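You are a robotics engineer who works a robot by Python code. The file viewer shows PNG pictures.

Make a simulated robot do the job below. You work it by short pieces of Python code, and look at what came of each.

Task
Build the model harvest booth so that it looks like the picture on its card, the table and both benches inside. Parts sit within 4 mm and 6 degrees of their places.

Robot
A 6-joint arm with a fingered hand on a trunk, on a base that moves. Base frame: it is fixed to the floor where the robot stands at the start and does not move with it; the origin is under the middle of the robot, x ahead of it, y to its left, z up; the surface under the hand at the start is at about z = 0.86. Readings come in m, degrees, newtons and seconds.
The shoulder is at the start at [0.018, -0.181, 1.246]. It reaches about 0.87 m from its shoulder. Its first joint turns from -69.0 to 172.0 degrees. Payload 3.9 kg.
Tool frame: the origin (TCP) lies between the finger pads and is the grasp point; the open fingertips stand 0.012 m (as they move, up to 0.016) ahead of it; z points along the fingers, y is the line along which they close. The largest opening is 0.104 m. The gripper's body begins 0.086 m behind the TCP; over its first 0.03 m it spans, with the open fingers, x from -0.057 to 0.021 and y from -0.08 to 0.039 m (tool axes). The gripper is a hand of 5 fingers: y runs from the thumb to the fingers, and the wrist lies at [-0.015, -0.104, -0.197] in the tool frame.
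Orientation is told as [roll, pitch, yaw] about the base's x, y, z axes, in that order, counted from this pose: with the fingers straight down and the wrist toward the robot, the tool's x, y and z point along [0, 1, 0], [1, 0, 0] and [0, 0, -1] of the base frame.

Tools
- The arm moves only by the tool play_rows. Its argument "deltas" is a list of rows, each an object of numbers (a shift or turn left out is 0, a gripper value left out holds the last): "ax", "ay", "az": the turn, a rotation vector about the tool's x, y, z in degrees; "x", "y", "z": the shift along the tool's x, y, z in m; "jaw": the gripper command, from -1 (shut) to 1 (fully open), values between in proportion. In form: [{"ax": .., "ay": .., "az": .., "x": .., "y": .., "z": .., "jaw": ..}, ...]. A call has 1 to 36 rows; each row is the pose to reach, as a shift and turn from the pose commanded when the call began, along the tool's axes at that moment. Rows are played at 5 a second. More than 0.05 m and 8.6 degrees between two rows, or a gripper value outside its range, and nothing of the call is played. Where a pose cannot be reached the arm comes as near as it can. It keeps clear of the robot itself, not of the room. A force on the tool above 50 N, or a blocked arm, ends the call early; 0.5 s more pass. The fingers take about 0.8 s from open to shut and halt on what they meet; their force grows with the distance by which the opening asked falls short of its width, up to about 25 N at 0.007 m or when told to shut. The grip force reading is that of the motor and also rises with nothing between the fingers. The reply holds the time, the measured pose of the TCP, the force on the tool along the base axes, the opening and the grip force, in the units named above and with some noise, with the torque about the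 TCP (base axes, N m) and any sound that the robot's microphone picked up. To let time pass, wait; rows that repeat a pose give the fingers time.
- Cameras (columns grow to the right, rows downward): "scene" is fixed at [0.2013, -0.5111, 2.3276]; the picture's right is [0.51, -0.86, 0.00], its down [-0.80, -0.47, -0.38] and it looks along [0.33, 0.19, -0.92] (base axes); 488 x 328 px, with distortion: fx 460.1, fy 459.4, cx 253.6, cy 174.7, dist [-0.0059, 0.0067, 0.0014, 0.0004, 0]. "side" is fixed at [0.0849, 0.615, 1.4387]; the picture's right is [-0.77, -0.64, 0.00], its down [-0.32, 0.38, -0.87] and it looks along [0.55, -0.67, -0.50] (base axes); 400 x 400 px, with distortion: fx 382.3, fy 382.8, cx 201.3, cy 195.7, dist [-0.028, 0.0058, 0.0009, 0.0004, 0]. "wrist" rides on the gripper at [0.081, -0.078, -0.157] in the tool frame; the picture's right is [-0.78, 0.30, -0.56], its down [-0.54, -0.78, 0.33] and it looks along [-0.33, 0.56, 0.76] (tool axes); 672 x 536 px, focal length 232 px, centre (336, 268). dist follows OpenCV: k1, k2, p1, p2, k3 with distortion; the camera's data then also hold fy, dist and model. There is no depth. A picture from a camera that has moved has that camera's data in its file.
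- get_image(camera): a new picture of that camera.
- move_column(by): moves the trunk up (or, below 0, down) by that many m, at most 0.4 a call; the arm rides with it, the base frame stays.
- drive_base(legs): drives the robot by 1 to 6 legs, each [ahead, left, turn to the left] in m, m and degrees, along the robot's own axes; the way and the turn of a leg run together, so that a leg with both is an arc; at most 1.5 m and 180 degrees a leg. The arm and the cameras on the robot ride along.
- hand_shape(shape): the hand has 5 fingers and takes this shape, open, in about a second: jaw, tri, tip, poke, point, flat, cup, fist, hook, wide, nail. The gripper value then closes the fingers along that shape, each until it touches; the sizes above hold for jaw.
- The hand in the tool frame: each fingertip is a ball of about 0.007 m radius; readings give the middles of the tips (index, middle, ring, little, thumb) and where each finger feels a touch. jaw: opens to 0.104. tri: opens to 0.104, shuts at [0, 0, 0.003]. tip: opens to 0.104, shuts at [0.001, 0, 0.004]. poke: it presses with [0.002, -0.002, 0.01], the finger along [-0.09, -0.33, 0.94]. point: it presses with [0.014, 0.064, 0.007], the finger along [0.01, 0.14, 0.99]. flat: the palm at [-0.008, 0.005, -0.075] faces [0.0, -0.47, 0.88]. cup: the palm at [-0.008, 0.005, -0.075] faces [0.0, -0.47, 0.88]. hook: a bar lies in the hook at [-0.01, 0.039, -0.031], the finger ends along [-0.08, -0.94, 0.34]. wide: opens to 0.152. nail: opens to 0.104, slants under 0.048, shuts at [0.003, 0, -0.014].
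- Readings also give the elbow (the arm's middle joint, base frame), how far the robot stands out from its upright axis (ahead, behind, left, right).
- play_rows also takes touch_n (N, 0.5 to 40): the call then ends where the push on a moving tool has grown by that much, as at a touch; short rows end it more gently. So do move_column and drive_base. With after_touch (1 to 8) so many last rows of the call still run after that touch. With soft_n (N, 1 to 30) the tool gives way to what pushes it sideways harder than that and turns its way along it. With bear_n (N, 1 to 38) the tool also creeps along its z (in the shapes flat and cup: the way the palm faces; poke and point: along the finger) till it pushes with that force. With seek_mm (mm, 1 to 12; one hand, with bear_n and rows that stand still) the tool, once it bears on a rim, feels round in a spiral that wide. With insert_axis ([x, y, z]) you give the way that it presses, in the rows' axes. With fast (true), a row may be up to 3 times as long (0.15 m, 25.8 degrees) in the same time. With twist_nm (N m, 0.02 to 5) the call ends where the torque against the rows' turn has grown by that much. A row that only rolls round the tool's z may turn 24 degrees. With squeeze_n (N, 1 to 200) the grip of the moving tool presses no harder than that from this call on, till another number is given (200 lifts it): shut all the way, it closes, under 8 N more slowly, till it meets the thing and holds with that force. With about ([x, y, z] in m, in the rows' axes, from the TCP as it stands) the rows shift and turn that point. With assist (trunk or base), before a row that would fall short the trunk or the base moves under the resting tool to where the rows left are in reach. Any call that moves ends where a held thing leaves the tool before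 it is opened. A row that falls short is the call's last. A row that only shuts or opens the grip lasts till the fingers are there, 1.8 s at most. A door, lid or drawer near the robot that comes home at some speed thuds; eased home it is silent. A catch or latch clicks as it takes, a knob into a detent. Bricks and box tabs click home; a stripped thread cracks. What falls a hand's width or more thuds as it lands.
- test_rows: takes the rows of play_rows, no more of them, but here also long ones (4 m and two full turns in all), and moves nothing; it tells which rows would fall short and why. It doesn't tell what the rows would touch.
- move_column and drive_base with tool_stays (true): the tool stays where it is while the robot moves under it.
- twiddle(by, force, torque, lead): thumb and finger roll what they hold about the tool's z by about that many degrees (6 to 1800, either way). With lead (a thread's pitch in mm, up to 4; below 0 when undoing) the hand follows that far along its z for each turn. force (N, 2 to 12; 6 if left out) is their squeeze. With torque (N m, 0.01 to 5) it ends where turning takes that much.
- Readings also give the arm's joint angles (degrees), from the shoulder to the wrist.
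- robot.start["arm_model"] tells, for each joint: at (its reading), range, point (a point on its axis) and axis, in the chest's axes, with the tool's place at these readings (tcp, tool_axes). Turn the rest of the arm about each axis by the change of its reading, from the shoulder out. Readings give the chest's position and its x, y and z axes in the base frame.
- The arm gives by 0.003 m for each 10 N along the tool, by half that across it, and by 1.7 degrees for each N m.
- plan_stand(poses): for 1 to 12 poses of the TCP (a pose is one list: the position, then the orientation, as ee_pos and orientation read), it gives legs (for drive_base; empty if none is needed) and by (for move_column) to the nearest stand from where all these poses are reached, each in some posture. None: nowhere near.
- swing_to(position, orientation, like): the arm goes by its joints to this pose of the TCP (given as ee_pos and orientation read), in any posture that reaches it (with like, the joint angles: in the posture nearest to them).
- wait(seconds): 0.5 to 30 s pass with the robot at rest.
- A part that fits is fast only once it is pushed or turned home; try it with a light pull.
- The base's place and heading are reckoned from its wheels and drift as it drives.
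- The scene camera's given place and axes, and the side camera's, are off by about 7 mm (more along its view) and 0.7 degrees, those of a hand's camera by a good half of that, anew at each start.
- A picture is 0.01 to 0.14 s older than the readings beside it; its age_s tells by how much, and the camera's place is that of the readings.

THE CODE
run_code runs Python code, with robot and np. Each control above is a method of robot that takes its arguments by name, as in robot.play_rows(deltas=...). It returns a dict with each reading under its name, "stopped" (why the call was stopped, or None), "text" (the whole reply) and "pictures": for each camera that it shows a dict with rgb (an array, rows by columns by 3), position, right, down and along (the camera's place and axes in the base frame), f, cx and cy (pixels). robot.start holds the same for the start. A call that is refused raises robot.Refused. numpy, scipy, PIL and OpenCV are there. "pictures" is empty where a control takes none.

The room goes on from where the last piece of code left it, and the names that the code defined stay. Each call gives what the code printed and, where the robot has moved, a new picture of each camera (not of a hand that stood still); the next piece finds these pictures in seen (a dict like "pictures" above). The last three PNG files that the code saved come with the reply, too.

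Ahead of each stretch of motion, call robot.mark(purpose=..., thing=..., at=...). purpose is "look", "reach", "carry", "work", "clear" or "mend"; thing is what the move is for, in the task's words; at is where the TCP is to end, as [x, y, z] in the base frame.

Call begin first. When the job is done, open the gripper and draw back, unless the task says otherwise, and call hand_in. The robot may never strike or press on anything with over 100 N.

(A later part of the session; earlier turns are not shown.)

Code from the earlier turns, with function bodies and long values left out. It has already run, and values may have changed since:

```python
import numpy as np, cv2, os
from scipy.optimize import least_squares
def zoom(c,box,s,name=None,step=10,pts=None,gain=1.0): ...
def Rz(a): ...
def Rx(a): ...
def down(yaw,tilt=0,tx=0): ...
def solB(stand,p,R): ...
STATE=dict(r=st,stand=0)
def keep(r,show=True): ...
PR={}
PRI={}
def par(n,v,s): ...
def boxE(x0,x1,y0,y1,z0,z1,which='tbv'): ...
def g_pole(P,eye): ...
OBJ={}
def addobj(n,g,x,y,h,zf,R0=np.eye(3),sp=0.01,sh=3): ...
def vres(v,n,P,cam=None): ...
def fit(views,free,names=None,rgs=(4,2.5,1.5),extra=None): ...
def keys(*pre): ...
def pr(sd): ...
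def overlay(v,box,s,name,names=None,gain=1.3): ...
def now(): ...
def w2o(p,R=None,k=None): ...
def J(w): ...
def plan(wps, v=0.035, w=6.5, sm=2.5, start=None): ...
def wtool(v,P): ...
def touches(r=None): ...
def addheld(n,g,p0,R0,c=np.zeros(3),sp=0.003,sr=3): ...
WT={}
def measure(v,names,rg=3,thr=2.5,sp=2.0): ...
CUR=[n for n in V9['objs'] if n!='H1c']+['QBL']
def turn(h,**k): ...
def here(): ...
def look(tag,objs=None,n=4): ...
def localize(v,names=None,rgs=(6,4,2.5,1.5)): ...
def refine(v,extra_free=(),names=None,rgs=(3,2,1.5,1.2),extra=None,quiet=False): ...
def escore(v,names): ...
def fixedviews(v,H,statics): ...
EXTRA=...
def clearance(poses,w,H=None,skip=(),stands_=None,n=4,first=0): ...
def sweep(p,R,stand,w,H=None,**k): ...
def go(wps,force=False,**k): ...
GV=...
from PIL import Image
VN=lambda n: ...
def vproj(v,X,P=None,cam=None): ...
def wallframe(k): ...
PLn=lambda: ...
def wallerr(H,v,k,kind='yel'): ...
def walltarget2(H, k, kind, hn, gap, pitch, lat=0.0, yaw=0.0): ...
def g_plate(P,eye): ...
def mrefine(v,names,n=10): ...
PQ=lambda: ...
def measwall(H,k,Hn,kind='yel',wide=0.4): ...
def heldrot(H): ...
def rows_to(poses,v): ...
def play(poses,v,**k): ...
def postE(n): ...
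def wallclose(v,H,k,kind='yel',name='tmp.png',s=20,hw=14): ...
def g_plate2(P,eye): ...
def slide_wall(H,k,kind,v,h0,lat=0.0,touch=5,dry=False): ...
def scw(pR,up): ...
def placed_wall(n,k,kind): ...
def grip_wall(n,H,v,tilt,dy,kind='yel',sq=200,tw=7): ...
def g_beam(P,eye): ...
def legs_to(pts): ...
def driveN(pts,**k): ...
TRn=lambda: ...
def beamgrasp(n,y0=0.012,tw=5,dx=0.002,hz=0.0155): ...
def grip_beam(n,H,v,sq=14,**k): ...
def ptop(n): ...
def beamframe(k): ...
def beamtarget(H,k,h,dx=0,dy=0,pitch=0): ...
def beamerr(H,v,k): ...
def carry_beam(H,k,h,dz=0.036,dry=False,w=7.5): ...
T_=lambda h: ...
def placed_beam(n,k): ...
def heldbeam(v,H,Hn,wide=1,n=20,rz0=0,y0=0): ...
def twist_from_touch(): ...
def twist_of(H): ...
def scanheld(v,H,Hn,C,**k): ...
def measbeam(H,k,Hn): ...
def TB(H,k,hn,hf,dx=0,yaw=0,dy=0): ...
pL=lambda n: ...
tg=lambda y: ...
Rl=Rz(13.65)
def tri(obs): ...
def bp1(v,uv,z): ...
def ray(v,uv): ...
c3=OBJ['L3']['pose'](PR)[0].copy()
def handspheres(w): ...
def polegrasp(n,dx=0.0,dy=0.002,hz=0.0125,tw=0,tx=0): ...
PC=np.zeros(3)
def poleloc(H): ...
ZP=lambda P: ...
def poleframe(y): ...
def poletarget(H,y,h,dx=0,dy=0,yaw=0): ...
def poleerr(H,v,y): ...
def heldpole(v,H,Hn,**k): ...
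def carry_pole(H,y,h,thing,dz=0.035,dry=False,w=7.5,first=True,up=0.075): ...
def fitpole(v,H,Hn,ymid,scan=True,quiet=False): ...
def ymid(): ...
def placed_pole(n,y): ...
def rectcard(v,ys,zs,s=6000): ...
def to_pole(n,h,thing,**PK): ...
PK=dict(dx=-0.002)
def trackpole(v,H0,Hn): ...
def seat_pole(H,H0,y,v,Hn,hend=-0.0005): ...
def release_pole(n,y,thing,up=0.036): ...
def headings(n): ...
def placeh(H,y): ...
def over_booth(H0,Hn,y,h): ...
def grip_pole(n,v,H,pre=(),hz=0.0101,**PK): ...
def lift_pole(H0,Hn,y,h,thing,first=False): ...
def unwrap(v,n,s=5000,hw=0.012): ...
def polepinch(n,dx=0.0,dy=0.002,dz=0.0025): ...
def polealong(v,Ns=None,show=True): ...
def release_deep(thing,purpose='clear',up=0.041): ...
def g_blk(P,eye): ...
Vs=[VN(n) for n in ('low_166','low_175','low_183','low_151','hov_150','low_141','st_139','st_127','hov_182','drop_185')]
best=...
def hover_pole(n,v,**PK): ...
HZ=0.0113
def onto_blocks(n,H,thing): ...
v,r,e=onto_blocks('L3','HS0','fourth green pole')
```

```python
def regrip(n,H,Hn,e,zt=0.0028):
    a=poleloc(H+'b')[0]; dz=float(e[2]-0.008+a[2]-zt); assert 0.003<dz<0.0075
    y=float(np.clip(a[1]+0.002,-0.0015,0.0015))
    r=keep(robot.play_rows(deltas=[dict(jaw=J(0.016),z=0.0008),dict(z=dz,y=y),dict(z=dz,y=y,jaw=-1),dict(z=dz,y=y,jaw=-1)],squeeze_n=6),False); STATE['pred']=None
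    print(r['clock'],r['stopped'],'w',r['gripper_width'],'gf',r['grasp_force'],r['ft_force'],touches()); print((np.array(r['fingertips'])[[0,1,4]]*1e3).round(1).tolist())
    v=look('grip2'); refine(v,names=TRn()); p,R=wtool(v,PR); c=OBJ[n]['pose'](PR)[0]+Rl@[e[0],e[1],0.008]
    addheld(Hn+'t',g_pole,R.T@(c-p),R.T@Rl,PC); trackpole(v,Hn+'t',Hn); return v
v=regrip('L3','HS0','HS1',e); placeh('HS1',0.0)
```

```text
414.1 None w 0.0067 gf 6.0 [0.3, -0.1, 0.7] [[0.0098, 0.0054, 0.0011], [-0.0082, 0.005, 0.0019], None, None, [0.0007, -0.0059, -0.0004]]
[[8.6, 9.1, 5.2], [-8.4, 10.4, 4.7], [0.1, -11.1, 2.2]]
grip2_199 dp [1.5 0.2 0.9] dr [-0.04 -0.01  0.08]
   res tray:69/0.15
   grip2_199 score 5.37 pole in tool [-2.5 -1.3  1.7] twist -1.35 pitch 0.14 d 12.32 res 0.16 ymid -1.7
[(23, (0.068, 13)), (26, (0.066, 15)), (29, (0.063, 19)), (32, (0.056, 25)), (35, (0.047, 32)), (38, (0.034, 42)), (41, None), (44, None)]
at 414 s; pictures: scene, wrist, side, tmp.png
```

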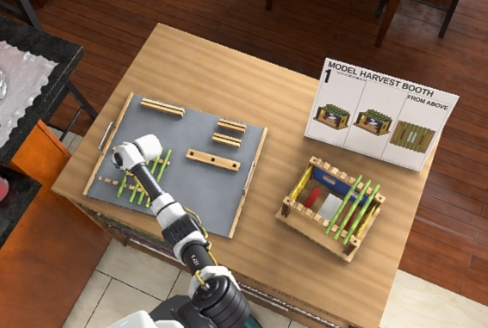

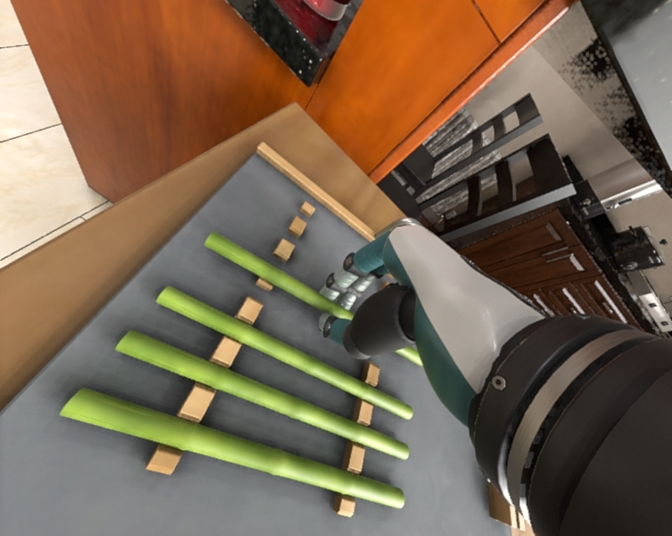

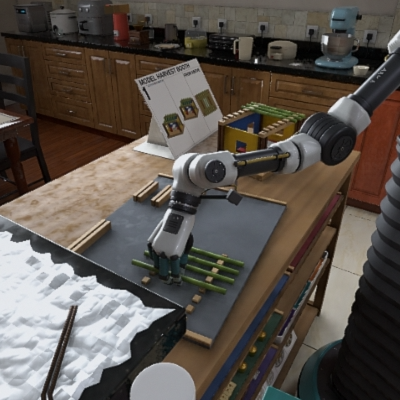

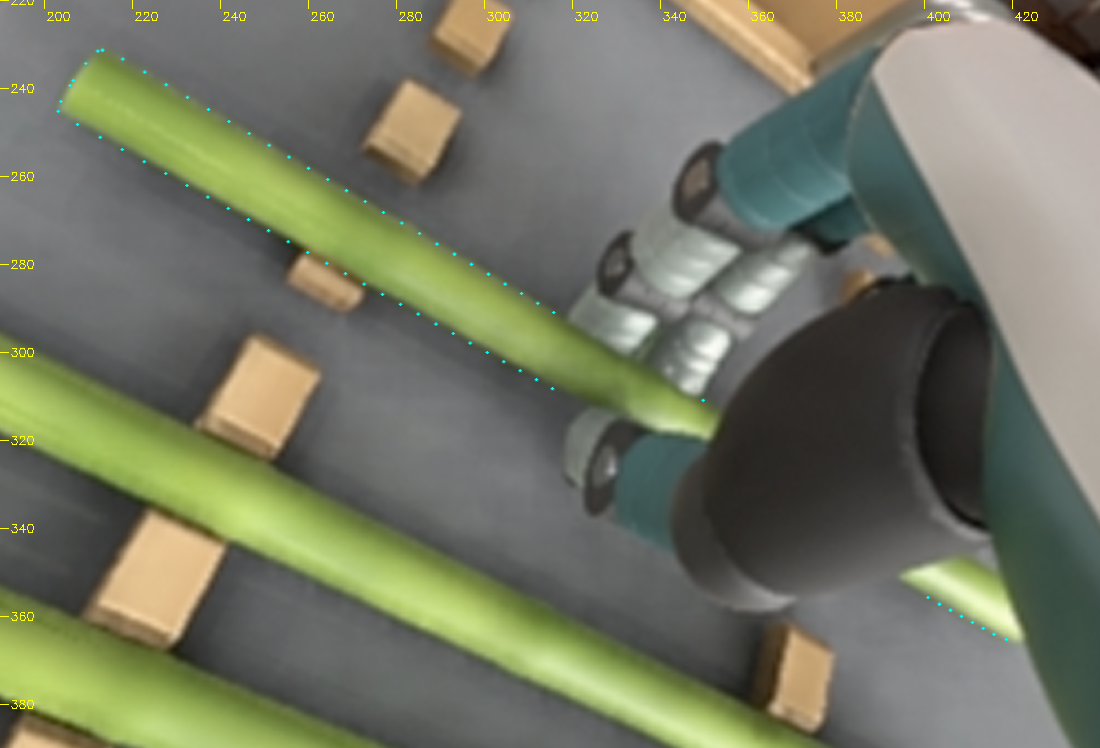

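```python
def lift_pole(H0,Hn,y,h,thing,first=False):
    u=carry_pole(H0,y,h,thing,up=0.06,first=first); s_,res=trackpole(u,H0,Hn); a,tw,pt=poleloc(Hn); T=touches(); print((np.array(STATE['r']['fingertips'])[[0,1,4]]*1e3).round(1).tolist())
    assert s_>3.3 and abs(tw)<5 and -0.004<a[1]<0.002 and -0.003<np.mean([T[i][2] for i in (0,1,4)])<0.004
    return u
u=lift_pole('HS1','HS2',0.0,31,'fourth green pole',first=True)
v=over_booth('HS1','HS3',0.0,31); print(touches())
```

```text
clear: hand-L2 49mm@4, held-L2 54mm@4, hand-L1 55mm@4, held-LK 56mm@4
   base gap 0.034   clear: hand-QP2 25mm@24, held-QMB 28mm@23, held-QMF 28mm@23, held-QP2 34mm@24
rows 13 err 0.0000 sv 0.059 margin 23 maxdq 7 elbowz 1.107 W1z 1.106 qend [ 28.  51.  84.  80. -92. -52.]
   test: every row is in reach
rows 13 err 0.0000 sv 0.059 margin 23 maxdq 7 elbowz 1.107 W1z 1.106 qend [ 28.  51.  84.  80. -92. -52.]
  t 417.2 stop:  F [-0.2, -0.6, -0.6] w 0.0 gf 5.6 miss [-0.  -4.5  0.3] [ 0.23 -0.09 -0.28] []
[[0.0082, 0.0053, -0.0121], None, None, None, [-0.0001, -0.0018, -0.003]]
   car_200 score 2.82 pole in tool [-2.5 -0.2  1.6] twist -7.19 pitch 0.15 d 12.02 res 1.05 ymid -0.9
[[8.0, 5.5, 3.4], [-9.3, 4.1, 2.9], [0.4, -4.3, 1.2]]
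Traceback (most recent call last):
  File "code259", line 5, in <module>
    u=lift_pole('HS1','HS2',0.0,31,'fourth green pole',first=True)
  File "code259", line 3, in lift_pole
    assert s_>3.3 and abs(tw)<5 and -0.004<a[1]<0.002 and -0.003<np.mean([T[i][2] for i in (0,1,4)])<0.004
           ^^^^^^^^^^^^^^^^^^^^^^^^^^^^^^^^^^^^^^^^^^^^^^^^^^^^^^^^^^^^^^^^^^^^^^^^^^^^^^^^^^^^^^^^^^^^^^^
AssertionError
at 417 s; pictures: scene, wrist, side, tmp.png
```

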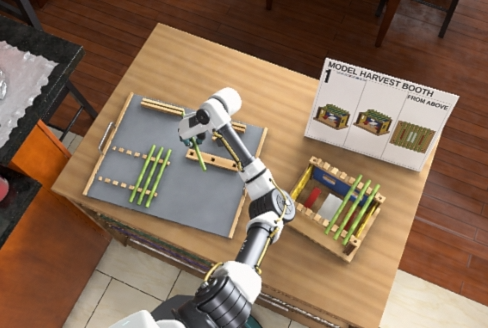

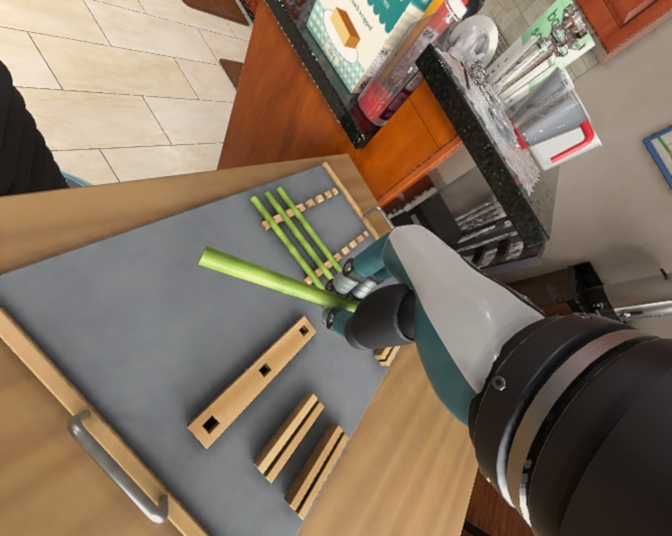

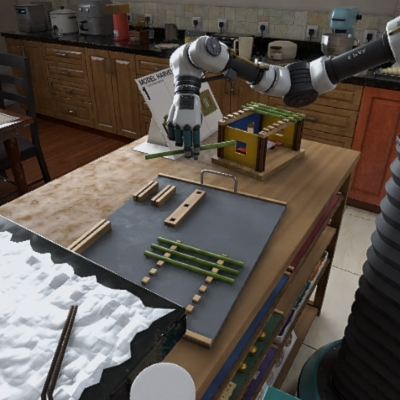

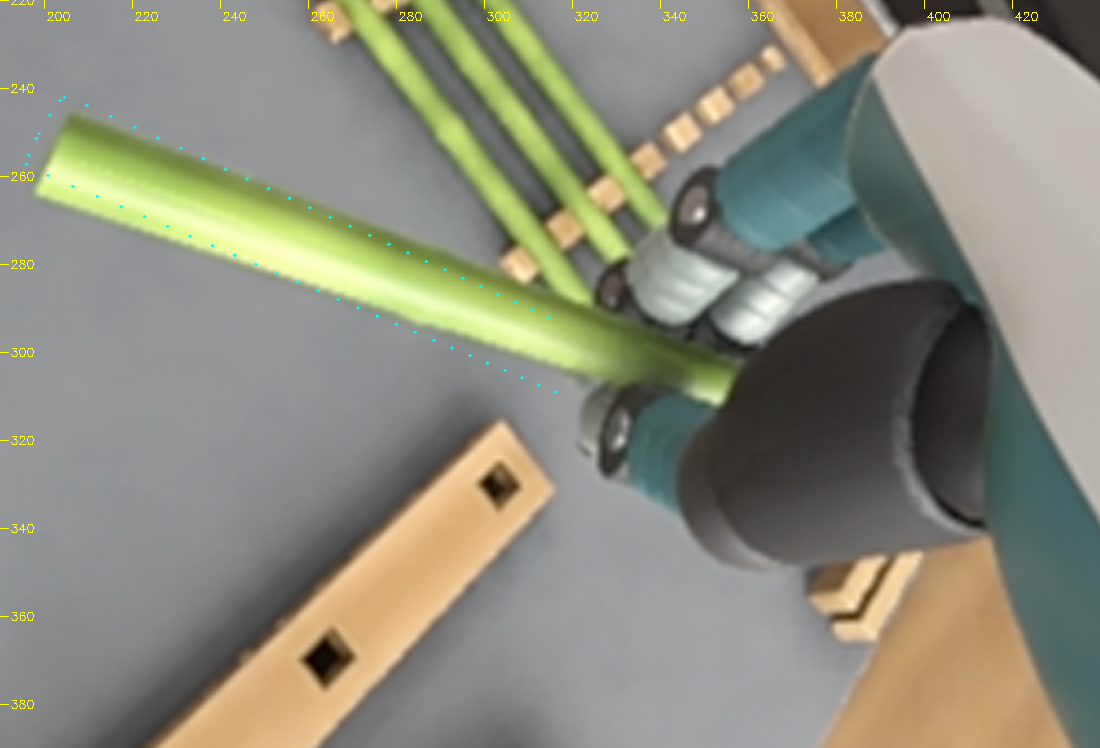

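```python
u=GV[-1]; print(u['name']); refine(u,names=TRn())
Image.fromarray(np.vstack([zoom(seen['side'],(135,110,245,175),10,gain=1.7),zoom(seen['scene'],(150,105,260,180),10,gain=1.4)[:600]])).save('a.png')
```

```text
car_200
car_200 dp [1.1 0.2 0.8] dr [-0.02 -0.05 -0.02]
   res HS2:28/1.03 tray:162/0.12
at 417 s; pictures: a.png
```

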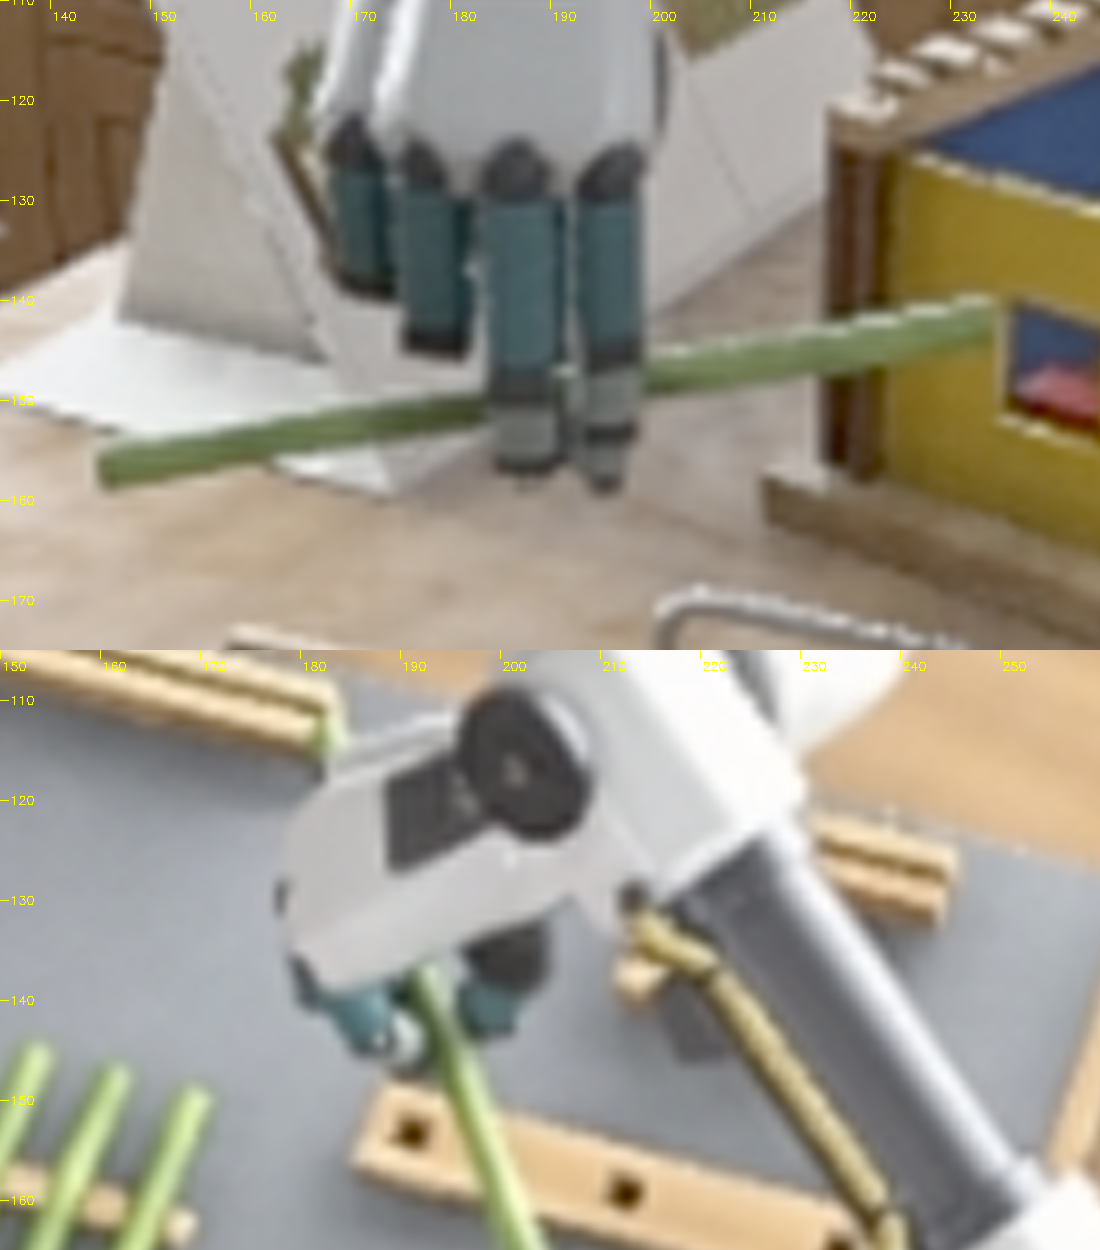

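```python
def loosepole(u,Hn,x0=-0.003,z0=-0.012,tw0=-8,show=True):
    addheld(Hn,g_pole,np.array([x0,0.0,z0]),Rz(tw0)@np.diag([-1.,1,-1]),PC,sp=0.005,sr=8); PRI[Hn+'.rx']=(0,0.05); ks=keys(Hn); WT[Hn]=1.0
    u['objs']=[m for m in u['objs'] if m[0]!='H']+[Hn]; fv=fixedviews(u,Hn,[])[:1]; d0=PR['pole.d']; PR['pole.d']=0.0118
    try:
        for x in [u]+fv: measure(x,[Hn],2)
        L=[]
        for rz in np.arange(-10,10.1,1.5):
            for y in (-0.004,-0.002,0,0.002,0.004):
                for ry in (-6,-3,0,3,6):
                    PR.update({k:0 for k in ks}); PR[Hn+'.rz']=rz; PR[Hn+'.y']=y; PR[Hn+'.ry']=ry; L.append((escore(u,[Hn])+escore(fv[0],[Hn]),rz,y,ry))
        L.sort(reverse=True); best=None
        for s_,rz,y,ry in L[:5]:
            PR.update({k:0 for k in ks}); PR[Hn+'.rz']=rz; PR[Hn+'.y']=y; PR[Hn+'.ry']=ry
            fit([u]+fv,ks,names=[Hn],rgs=(4,3,2,1.5)); s_=escore(u,[Hn])+escore(fv[0],[Hn])
            if best is None or s_>best[0]: best=(s_,{k:PR[k] for k in ks})
        PR.update(best[1]); sd=fit([u]+fv,ks,names=[Hn],rgs=(1.5,)); a,tw,pt=poleloc(Hn)
        print('   score %.2f pole in tool'%best[0],(a*1e3).round(1),'twist %.2f pitch %.2f'%(tw,pt),'res',[round(float(np.median(np.abs(vres(x,Hn,PR)))),2) for x in [u]+fv])
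        if show:
            overlay(u,(180,220,440,390),4.2,'tmp.png',names=[Hn],gain=1.2); c=vproj(fv[0],OBJ[Hn]['pose'](PR,u)[0][None])[0].round().astype(int)
            overlay(fv[0],(c[0]-55,c[1]-30,c[0]+55,c[1]+30),10,'b.png',names=[Hn],gain=1.6)
    finally: PR['pole.d']=d0
    return best[0]
loosepole(u,'HS4')
```

```text
score 9.36 pole in tool [ -5.2   0.7 -12.4] twist -14.24 pitch -4.63 res [0.17, 0.66]
at 417 s; pictures: tmp.png, b.png
```

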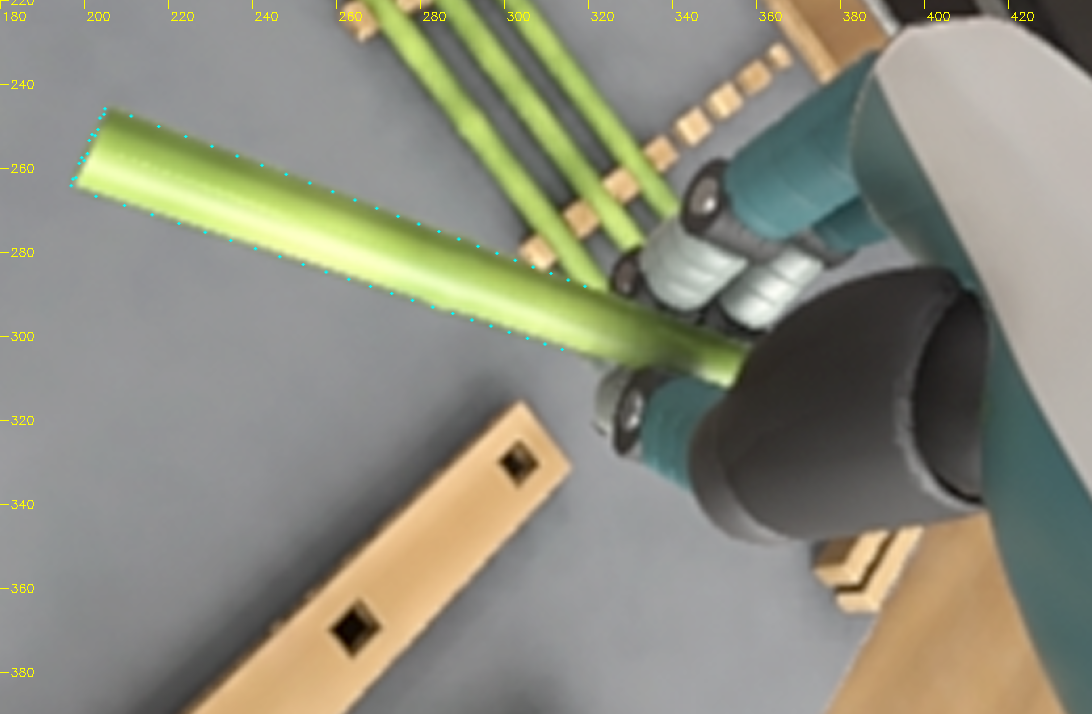

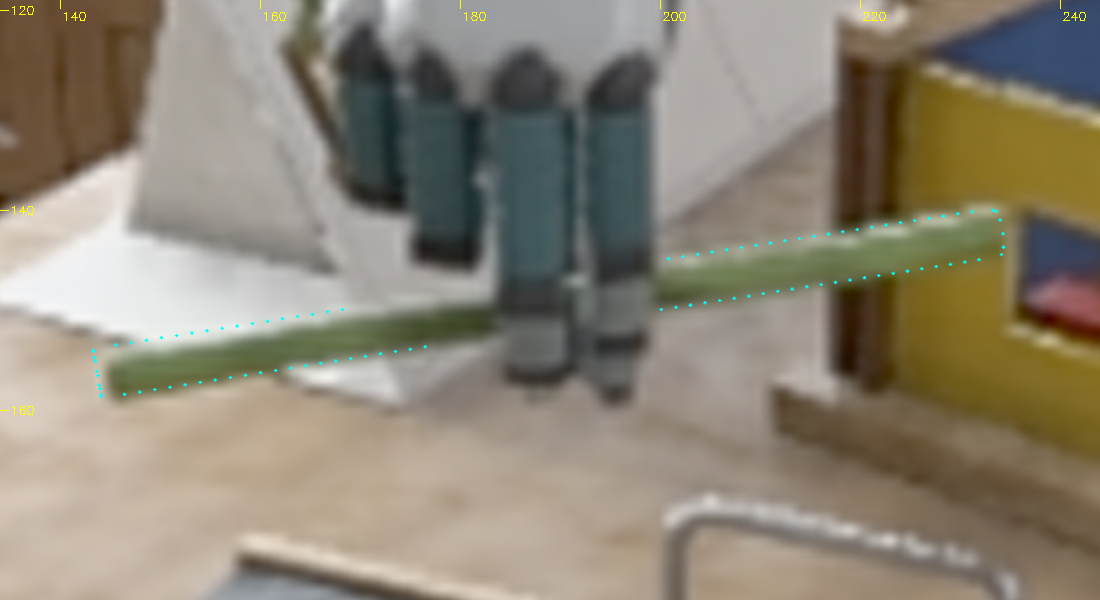

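```python
import inspect
print(STATE['r']['text'])
from PIL import Image
for c,f in (('wrist','a.png'),('side','b.png'),('scene','c.png')):
    p=robot.get_image(camera=c)['pictures'][c]; im=Image.fromarray(p['rgb']); im.resize((im.width*2,im.height*2),Image.LANCZOS).save(f)
```

```text
clock: 417.2
ee_pos: [0.6522, -0.0409, 1.0528]
orientation: [-0.1, -0.3, 126.3]
ft_force: [-0.2, -0.6, -0.6]
torque: [0.0, -0.02, 0.01]
gripper_width: 0.0
grasp_force: 5.6
shape: tri
fingertips: [[0.008, 0.0055, 0.0034], [-0.0093, 0.0041, 0.0029], [-0.0252, -0.0068, -0.0622], [-0.0364, -0.0077, -0.0676], [0.0004, -0.0043, 0.0012]]
touch: [[0.0082, 0.0053, -0.0121], -, -, -, [-0.0001, -0.0018, -0.003]]
joint angles: [26.4, 51.9, 0.0, 85.9, 81.0, -91.3, -50.9]
elbow: [0.5417, -0.3672, 1.1758]
joints allow a turn about the tool's z of: [150.0, -30.0]
trunk travel left (down, up): [-0.45, 0.008]
robot x, y, heading: [0.0797, -0.3534, 72.2]
stands out: [0.534, 0.314, 0.287, 0.588]
chest position: [0.0784, -0.3812, 1.3464]
chest axes: [[0.3061, 0.952, -0.0012], [-0.952, 0.3061, 0.0039], [0.0041, -0.0001, 1.0]]
at 417 s; pictures: a.png, b.png, c.png
```

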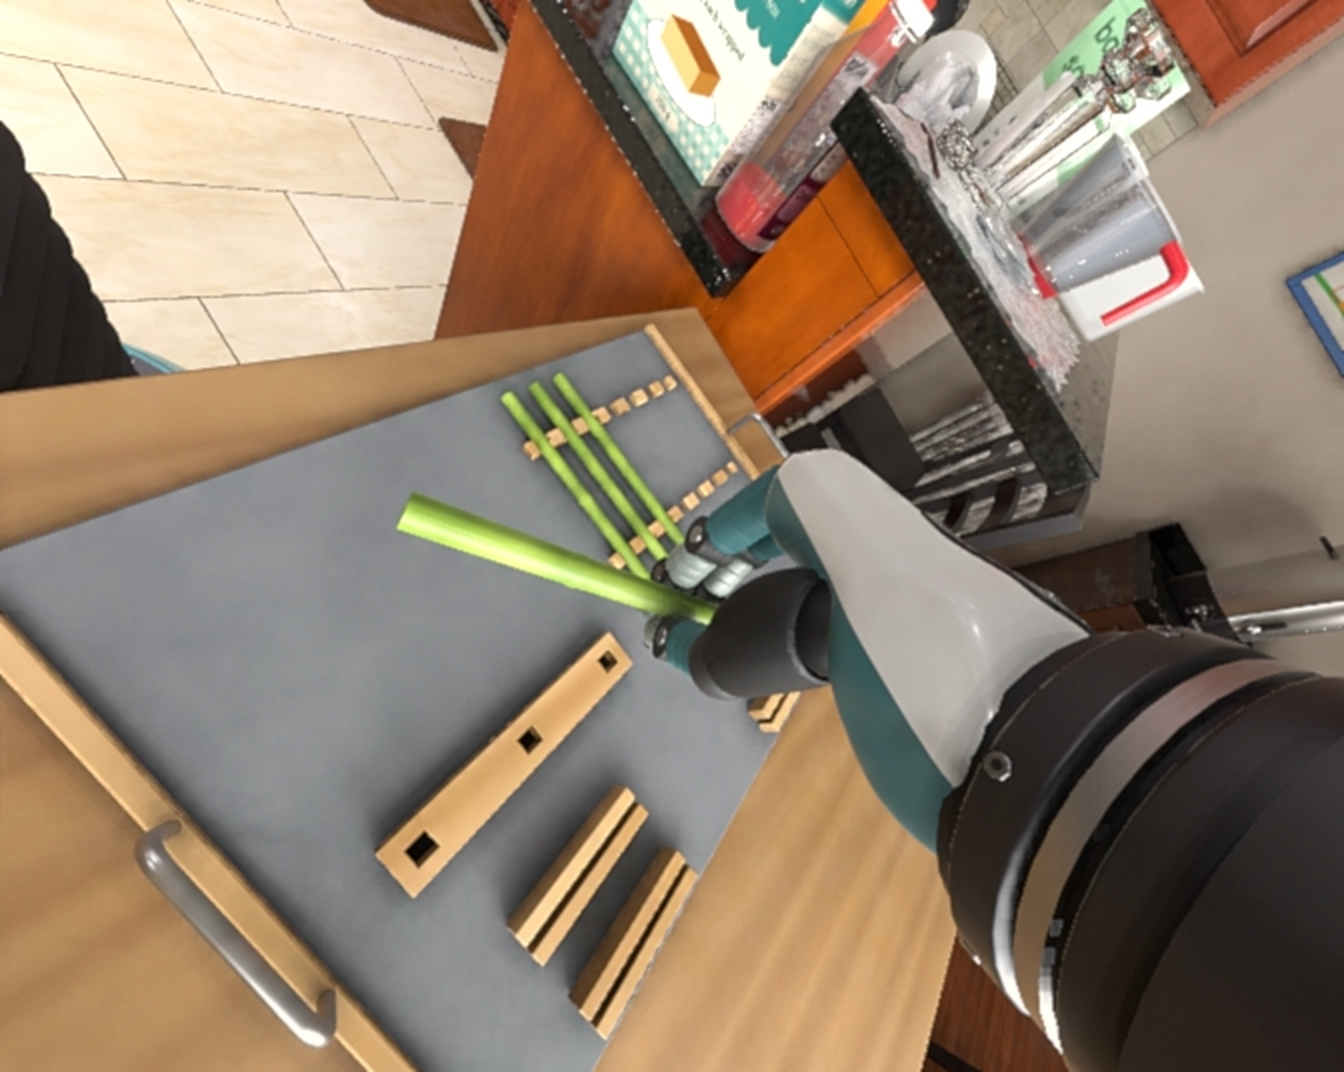

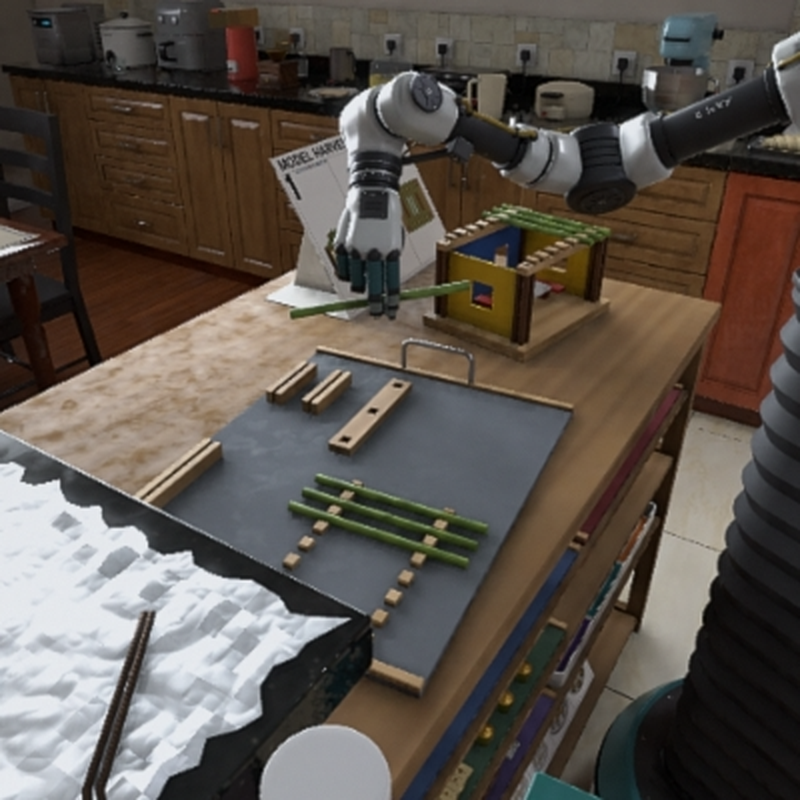

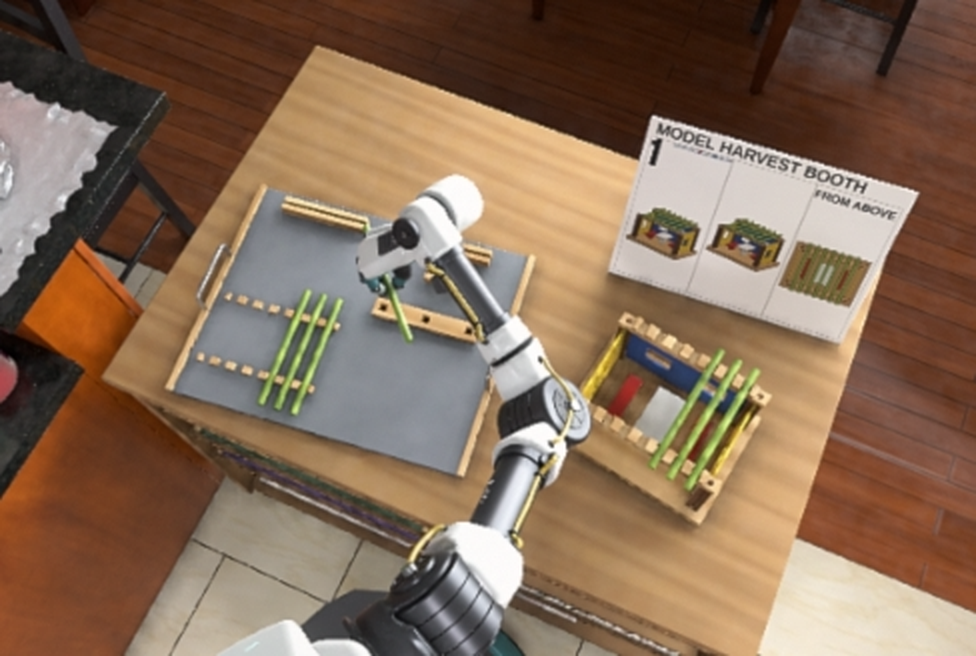

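```python
Image.fromarray(zoom(u,(300,240,420,360),9,gain=1.4)).save('a.png')
p=robot.get_image(camera='side')['pictures']['side']; Image.fromarray(p['rgb'][100:175,140:240]).resize((1000,750),Image.BICUBIC).save('b.png')
print({k:round(v,4) for k,v in PR.items() if k.startswith('beam') or k.startswith('pole') or k.startswith('QP')})
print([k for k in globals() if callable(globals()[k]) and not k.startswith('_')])
```

```text
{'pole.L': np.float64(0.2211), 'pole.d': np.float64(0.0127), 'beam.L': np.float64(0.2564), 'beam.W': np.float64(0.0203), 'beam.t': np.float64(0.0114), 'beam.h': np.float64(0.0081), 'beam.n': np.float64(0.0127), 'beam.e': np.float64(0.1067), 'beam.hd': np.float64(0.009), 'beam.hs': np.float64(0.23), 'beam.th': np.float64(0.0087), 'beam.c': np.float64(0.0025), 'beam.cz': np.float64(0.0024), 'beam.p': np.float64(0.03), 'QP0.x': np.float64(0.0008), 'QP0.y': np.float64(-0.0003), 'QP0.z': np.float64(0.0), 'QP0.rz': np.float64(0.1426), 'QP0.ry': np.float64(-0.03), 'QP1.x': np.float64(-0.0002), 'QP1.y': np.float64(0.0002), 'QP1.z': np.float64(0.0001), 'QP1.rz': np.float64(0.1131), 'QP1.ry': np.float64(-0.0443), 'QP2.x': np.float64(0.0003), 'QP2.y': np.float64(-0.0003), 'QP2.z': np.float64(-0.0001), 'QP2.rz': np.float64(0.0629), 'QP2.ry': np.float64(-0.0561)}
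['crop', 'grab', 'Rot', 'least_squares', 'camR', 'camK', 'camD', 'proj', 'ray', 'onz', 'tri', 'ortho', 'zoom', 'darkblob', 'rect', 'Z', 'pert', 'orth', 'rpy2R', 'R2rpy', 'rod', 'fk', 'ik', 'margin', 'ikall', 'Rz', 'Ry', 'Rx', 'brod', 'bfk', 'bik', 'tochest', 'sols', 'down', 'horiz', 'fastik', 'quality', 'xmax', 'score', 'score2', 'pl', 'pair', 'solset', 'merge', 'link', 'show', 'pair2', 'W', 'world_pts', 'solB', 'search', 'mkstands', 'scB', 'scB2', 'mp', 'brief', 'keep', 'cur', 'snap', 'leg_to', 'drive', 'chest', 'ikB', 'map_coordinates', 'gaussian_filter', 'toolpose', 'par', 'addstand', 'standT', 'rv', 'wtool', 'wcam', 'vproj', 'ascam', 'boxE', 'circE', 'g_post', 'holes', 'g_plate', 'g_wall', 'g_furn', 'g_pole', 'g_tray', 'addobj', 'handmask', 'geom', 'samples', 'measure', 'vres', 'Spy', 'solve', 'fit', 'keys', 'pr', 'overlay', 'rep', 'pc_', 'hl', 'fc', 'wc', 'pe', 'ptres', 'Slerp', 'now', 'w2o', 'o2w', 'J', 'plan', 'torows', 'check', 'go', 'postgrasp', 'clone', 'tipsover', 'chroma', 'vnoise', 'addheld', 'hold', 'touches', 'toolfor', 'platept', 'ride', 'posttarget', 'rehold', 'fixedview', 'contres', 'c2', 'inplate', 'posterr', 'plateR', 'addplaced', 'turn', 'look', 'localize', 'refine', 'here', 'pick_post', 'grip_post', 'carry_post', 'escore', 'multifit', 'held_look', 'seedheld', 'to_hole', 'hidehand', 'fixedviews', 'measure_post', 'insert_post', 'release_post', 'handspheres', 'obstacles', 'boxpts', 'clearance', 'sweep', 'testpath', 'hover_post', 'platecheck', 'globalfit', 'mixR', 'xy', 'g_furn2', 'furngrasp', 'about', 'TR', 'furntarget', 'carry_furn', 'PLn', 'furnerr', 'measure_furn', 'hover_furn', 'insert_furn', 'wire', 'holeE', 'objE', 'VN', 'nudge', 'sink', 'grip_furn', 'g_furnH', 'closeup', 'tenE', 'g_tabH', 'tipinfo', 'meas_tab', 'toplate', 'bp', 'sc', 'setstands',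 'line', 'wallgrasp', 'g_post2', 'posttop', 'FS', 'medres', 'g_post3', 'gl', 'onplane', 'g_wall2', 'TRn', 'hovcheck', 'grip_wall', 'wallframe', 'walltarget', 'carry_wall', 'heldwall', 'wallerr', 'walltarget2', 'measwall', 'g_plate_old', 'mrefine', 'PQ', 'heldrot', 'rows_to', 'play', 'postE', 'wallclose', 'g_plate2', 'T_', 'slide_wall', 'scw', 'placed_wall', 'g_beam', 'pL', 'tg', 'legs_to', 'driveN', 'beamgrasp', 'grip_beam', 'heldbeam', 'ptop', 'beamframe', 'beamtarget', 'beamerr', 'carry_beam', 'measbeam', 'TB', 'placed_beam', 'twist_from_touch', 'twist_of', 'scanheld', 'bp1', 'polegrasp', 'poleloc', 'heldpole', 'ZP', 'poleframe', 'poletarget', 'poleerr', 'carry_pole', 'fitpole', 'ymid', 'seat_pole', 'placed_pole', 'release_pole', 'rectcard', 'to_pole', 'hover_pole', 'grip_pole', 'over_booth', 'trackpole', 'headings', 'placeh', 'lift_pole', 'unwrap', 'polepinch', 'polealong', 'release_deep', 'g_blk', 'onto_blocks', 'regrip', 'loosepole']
at 417 s; pictures: a.png, b.png
```

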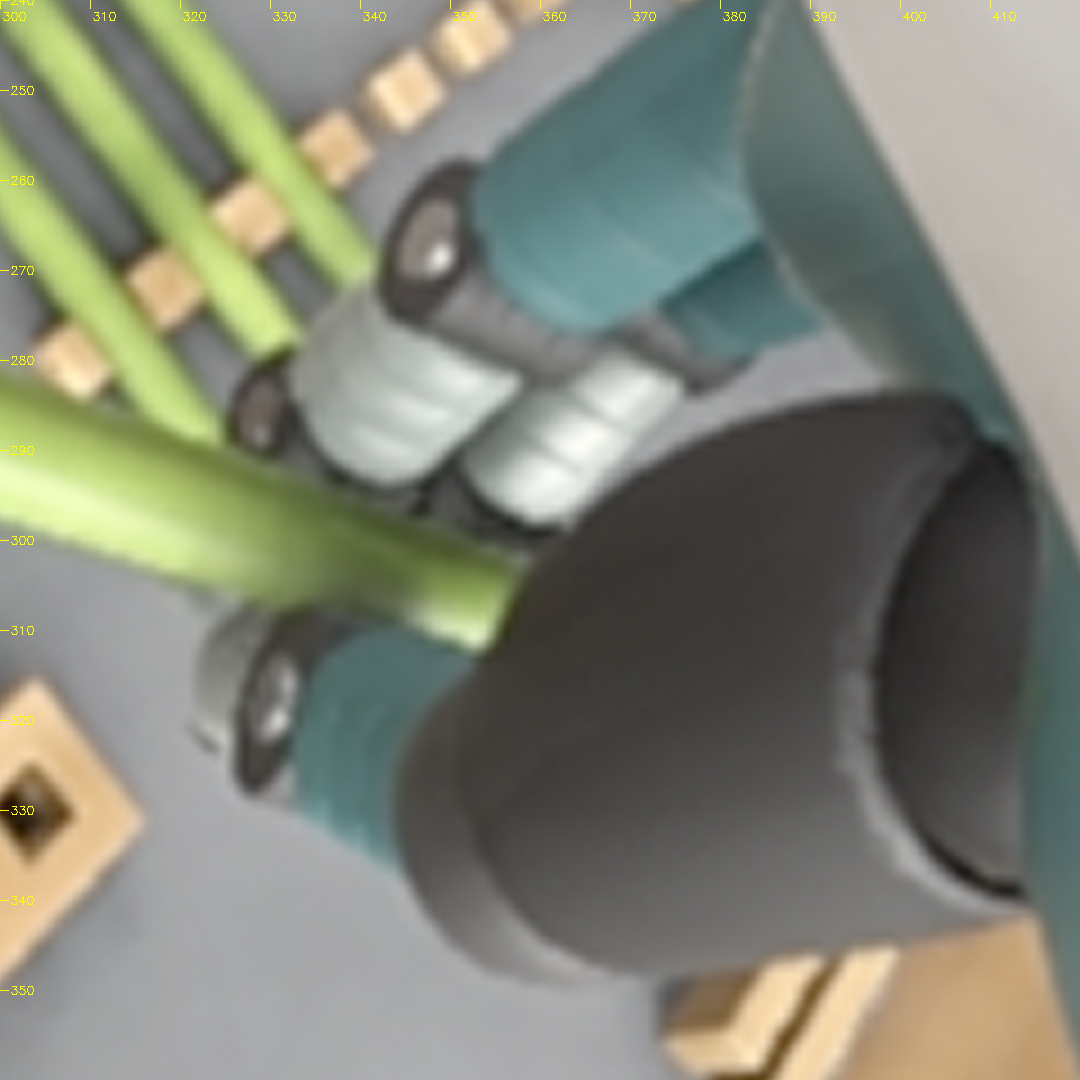

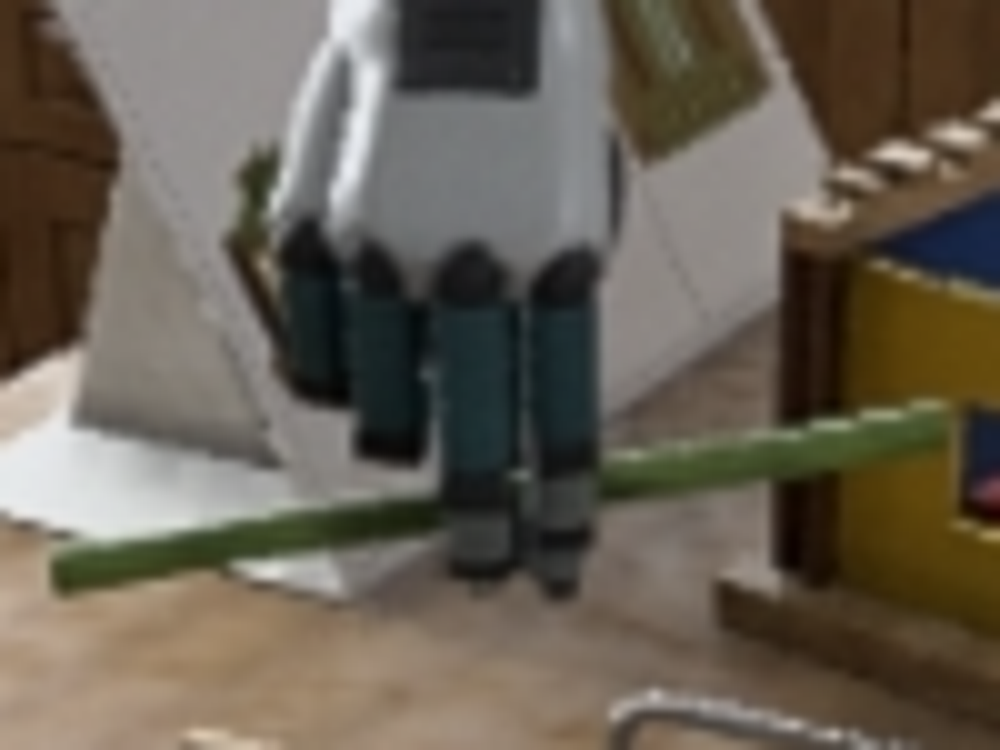

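```python
pw,Rw=wtool(u,PR)
def px2tool(px,x):
    f=lambda a: vproj(u,(pw+Rw@np.array([x,a[0],a[1]]))[None])[0]-px
    return least_squares(f,[0,0],x_scale=1e-3).x*1e3
for nm,px,xs in (('thumb IP',(329.7,318.5),(0.006,0.008,0.010)),('idx DIP',(329,286.5),(0.013,0.015,0.017)),('idx PIP',(347.5,267),(0.015,0.017,0.019))):
    print(nm,[px2tool(np.array(px),x).round(1).tolist() for x in xs])
ft=np.array(STATE['r']['fingertips']); print(vproj(u,pw+ft@Rw.T).round(1))
q,Q=poleframe(0.0)
for tx in (-25,-15,0,15,25):
    R=down(PR['plate.h']+90,0,tx); print(tx,'tool z in plate',(Q.T@R[:,2]).round(2),'tool y',(Q.T@R[:,1]).round(2))
    for tw in (0,14,-14):
        R=Rz(tw)@down(PR['plate.h']+90,0,0)@Rx(tx)
        print('   tw',tw,[(h,)+tuple(None if x is None else (round(float(x[1]),3),round(x[2])) for x in (solB((*here(),h),*w2o(q+[0,0,z],R)) for z in (-0.012,0.035))) for h in range(22,50,5)])
```

```text
thumb IP [[-15.6, -11.0], [-17.3, -14.9], [-19.1, -18.9]]
idx DIP [[12.1, -4.2], [9.3, -8.7], [6.6, -13.3]]
idx PIP [[21.1, -28.9], [18.0, -32.9], [14.9, -36.8]]
[[326.5 298.2]
 [341.9 309. ]
 [412.5 315.3]
 [430.3 322.9]
 [331.3 311.9]]
-25 tool z in plate [ 0.    0.42 -0.91] tool y [0.   0.91 0.42]
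   tw 0 [(22, (0.045, 24), (0.053, 23)), (27, (0.049, 29), (0.053, 29)), (32, (0.048, 35), (0.049, 37)), (37, (0.043, 39), (0.038, 32)), (42, (0.033, 18), None), (47, None, None)]
   tw 14 [(22, None, (0.012, 7)), (27, None, (0.031, 9)), (32, (0.026, 13), (0.038, 13)), (37, (0.033, 18), (0.039, 19)), (42, (0.033, 24), (0.034, 27)), (47, (0.03, 25), (0.022, 11))]
   tw -14 [(22, (0.064, 42), (0.066, 42)), (27, (0.06, 50), (0.058, 51)), (32, (0.051, 46), (0.042, 40)), (37, (0.034, 20), None), (42, None, None), (47, None, None)]
-15 tool z in plate [-0.    0.26 -0.97] tool y [0.   0.97 0.26]
   tw 0 [(22, (0.054, 22), (0.06, 20)), (27, (0.056, 27), (0.058, 25)), (32, (0.053, 35), (0.051, 34)), (37, (0.044, 45), (0.037, 45)), (42, (0.027, 26), None), (47, None, None)]
   tw 14 [(22, (0.022, 11), (0.037, 7)), (27, (0.036, 12), (0.045, 10)), (32, (0.042, 16), (0.047, 15)), (37, (0.043, 22), (0.044, 22)), (42, (0.038, 31), (0.033, 33)), (47, (0.026, 25), None)]
   tw -14 [(22, (0.069, 36), (0.07, 33)), (27, (0.064, 44), (0.061, 42)), (32, (0.053, 55), (0.044, 54)), (37, (0.031, 40), None), (42, None, None), (47, None, None)]
0 tool z in plate [ 0.  0. -1.] tool y [-0.  1.  0.]
   tw 0 [(22, (0.064, 16), (0.067, 11)), (27, (0.064, 19), (0.065, 15)), (32, (0.059, 26), (0.057, 23)), (37, (0.048, 37), (0.041, 36)), (42, (0.025, 51), None), (47, None, None)]
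   tw 14 [(22, (0.048, 9), (0.054, 4)), (27, (0.054, 10), (0.057, 6)), (32, (0.055, 15), (0.056, 11)), (37, (0.05, 22), (0.048, 20)), (42, (0.038, 34), (0.03, 35)), (47, None, None)]
   tw -14 [(22, (0.075, 23), (0.075, 19)), (27, (0.07, 29), (0.067, 25)), (32, (0.059, 38), (0.053, 35)), (37, (0.04, 53), (0.027, 50)), (42, None, None), (47, None, None)]
15 tool z in plate [ 0.   -0.26 -0.97] tool y [ 0.    0.97 -0.26]
   tw 0 [(22, (0.069, 9), (0.07, 4)), (27, (0.069, 10), (0.069, 5)), (32, (0.065, 14), (0.063, 9)), (37, (0.056, 21), (0.052, 17)), (42, (0.038, 36), (0.027, 36)), (47, None, None)]
   tw 14 [(22, (0.062, 6), None), (27, (0.065, 6), (0.065, 0)), (32, (0.063, 8), (0.062, 3)), (37, (0.057, 14), (0.054, 10)), (42, (0.043, 26), (0.036, 24)), (47, None, None)]
   tw -14 [(22, (0.075, 13), (0.076, 7)), (27, (0.073, 14), (0.072, 9)), (32, (0.067, 18), (0.063, 13)), (37, (0.054, 27), (0.048, 23)), (42, (0.031, 45), None), (47, None, None)]
25 tool z in plate [-0.   -0.42 -0.91] tool y [ 0.    0.91 -0.42]
   tw 0 [(22, (0.07, 7), (0.072, 1)), (27, (0.072, 6), None), (32, (0.068, 7), (0.066, 1)), (37, (0.061, 11), (0.057, 5)), (42, (0.048, 20), (0.042, 16)), (47, (0.017, 43), None)]
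   tw 14 [(22, (0.068, 5), None), (27, (0.07, 3), None), (32, (0.068, 4), None), (37, (0.061, 8), (0.058, 2)), (42, (0.049, 17), (0.044, 13)), (47, (0.023, 37), None)]
   tw -14 [(22, (0.072, 10), (0.074, 3)), (27, (0.073, 8), (0.073, 2)), (32, (0.069, 9), (0.067, 3)), (37, (0.061, 13), (0.057, 8)), (42, (0.046, 23), (0.04, 20)), (47, (0.006, 49), None)]
at 417 s; pictures: none, as the robot has not moved
```

```python
p0,R0=now(); a=sweep(p0,R0,(*here(),33),0.0,'HS4'); assert a>0.015
robot.mark(purpose='carry',thing='fourth green pole',at=poletarget('HS4',0.0,0)[0].tolist())
r=turn(33); print(touches())
v=look('st',CUR+['HS4']); localize(v,PLn(),rgs=(10,7,4,2.5,1.5)); mrefine(v,PQ(),n=6)
s_=loosepole(v,'HT4',-0.005,-0.0124,-14); c,o=poleerr('HT4',v,0.0); overlay(v,(130,120,480,450),3.2,'a.png')
```

```text
base gap 0.034   clear: held-QMB 36mm@24, hand-QP2 41mm@24, held-QBL 45mm@21, hand-QWL 45mm@19
stopped: None | clock=419.6 ee_pos=[0.7217, -0.4625, 1.0528] orient=[-0.1, -0.3, 87.8] ft_for=[-0.5, -0.4, 0.1] torque=[0.02, 0.04, 0.0] grippe=0.0 grasp_=6.0 joint=[26.4, 51.7, 0.0, 85.9, 80.9, -91.4, -50.9] robot=[0.0819, -0.3537, 33.6]
    touch: [[0.0081, 0.0061, -0.0117], -, -, -, -]
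[[0.0081, 0.0061, -0.0117], None, None, None, None]
st33.x -2.28±1.04; st33.y 4.12±1.01; st33.h 0.48±0.10; v_st_203.z 0.86±0.05
   res plate:72/0.15 tray:277/0.33 QBR:15/0.26 QFL:3/0.20 QB1:95/0.51 QB2:61/0.44 QTB:152/0.36 QWR:178/0.33 QWL:127/0.24 QWB:132/0.25 QMB:223/0.36 QMF:561/0.44 QP0:119/0.58 QP1:93/0.83 QP2:121/0.65
st_203 dp [-0.  -0.   0.9] dr [ 0.04 -0.11  0.02]
   res plate:72/0.17 tray:277/0.35 QBR:15/0.25 QFL:3/0.11 QB1:89/0.54 QB2:55/0.43 QTB:140/0.33 QWR:177/0.36 QWL:121/0.24 QWB:126/0.22 QMB:221/0.36 QMF:559/0.42 QP0:119/0.60 QP1:79/0.68 QP2:109/0.60
   score 7.66 pole in tool [ -5.3   0.4 -11.7] twist -13.76 pitch -5.38 res [0.31, 0.6]
along 5.70; front (y,h) [ 5.31 55.37] back [47.03 40.56]
at 420 s; pictures: scene, wrist, side, tmp.png, b.png, a.png
```

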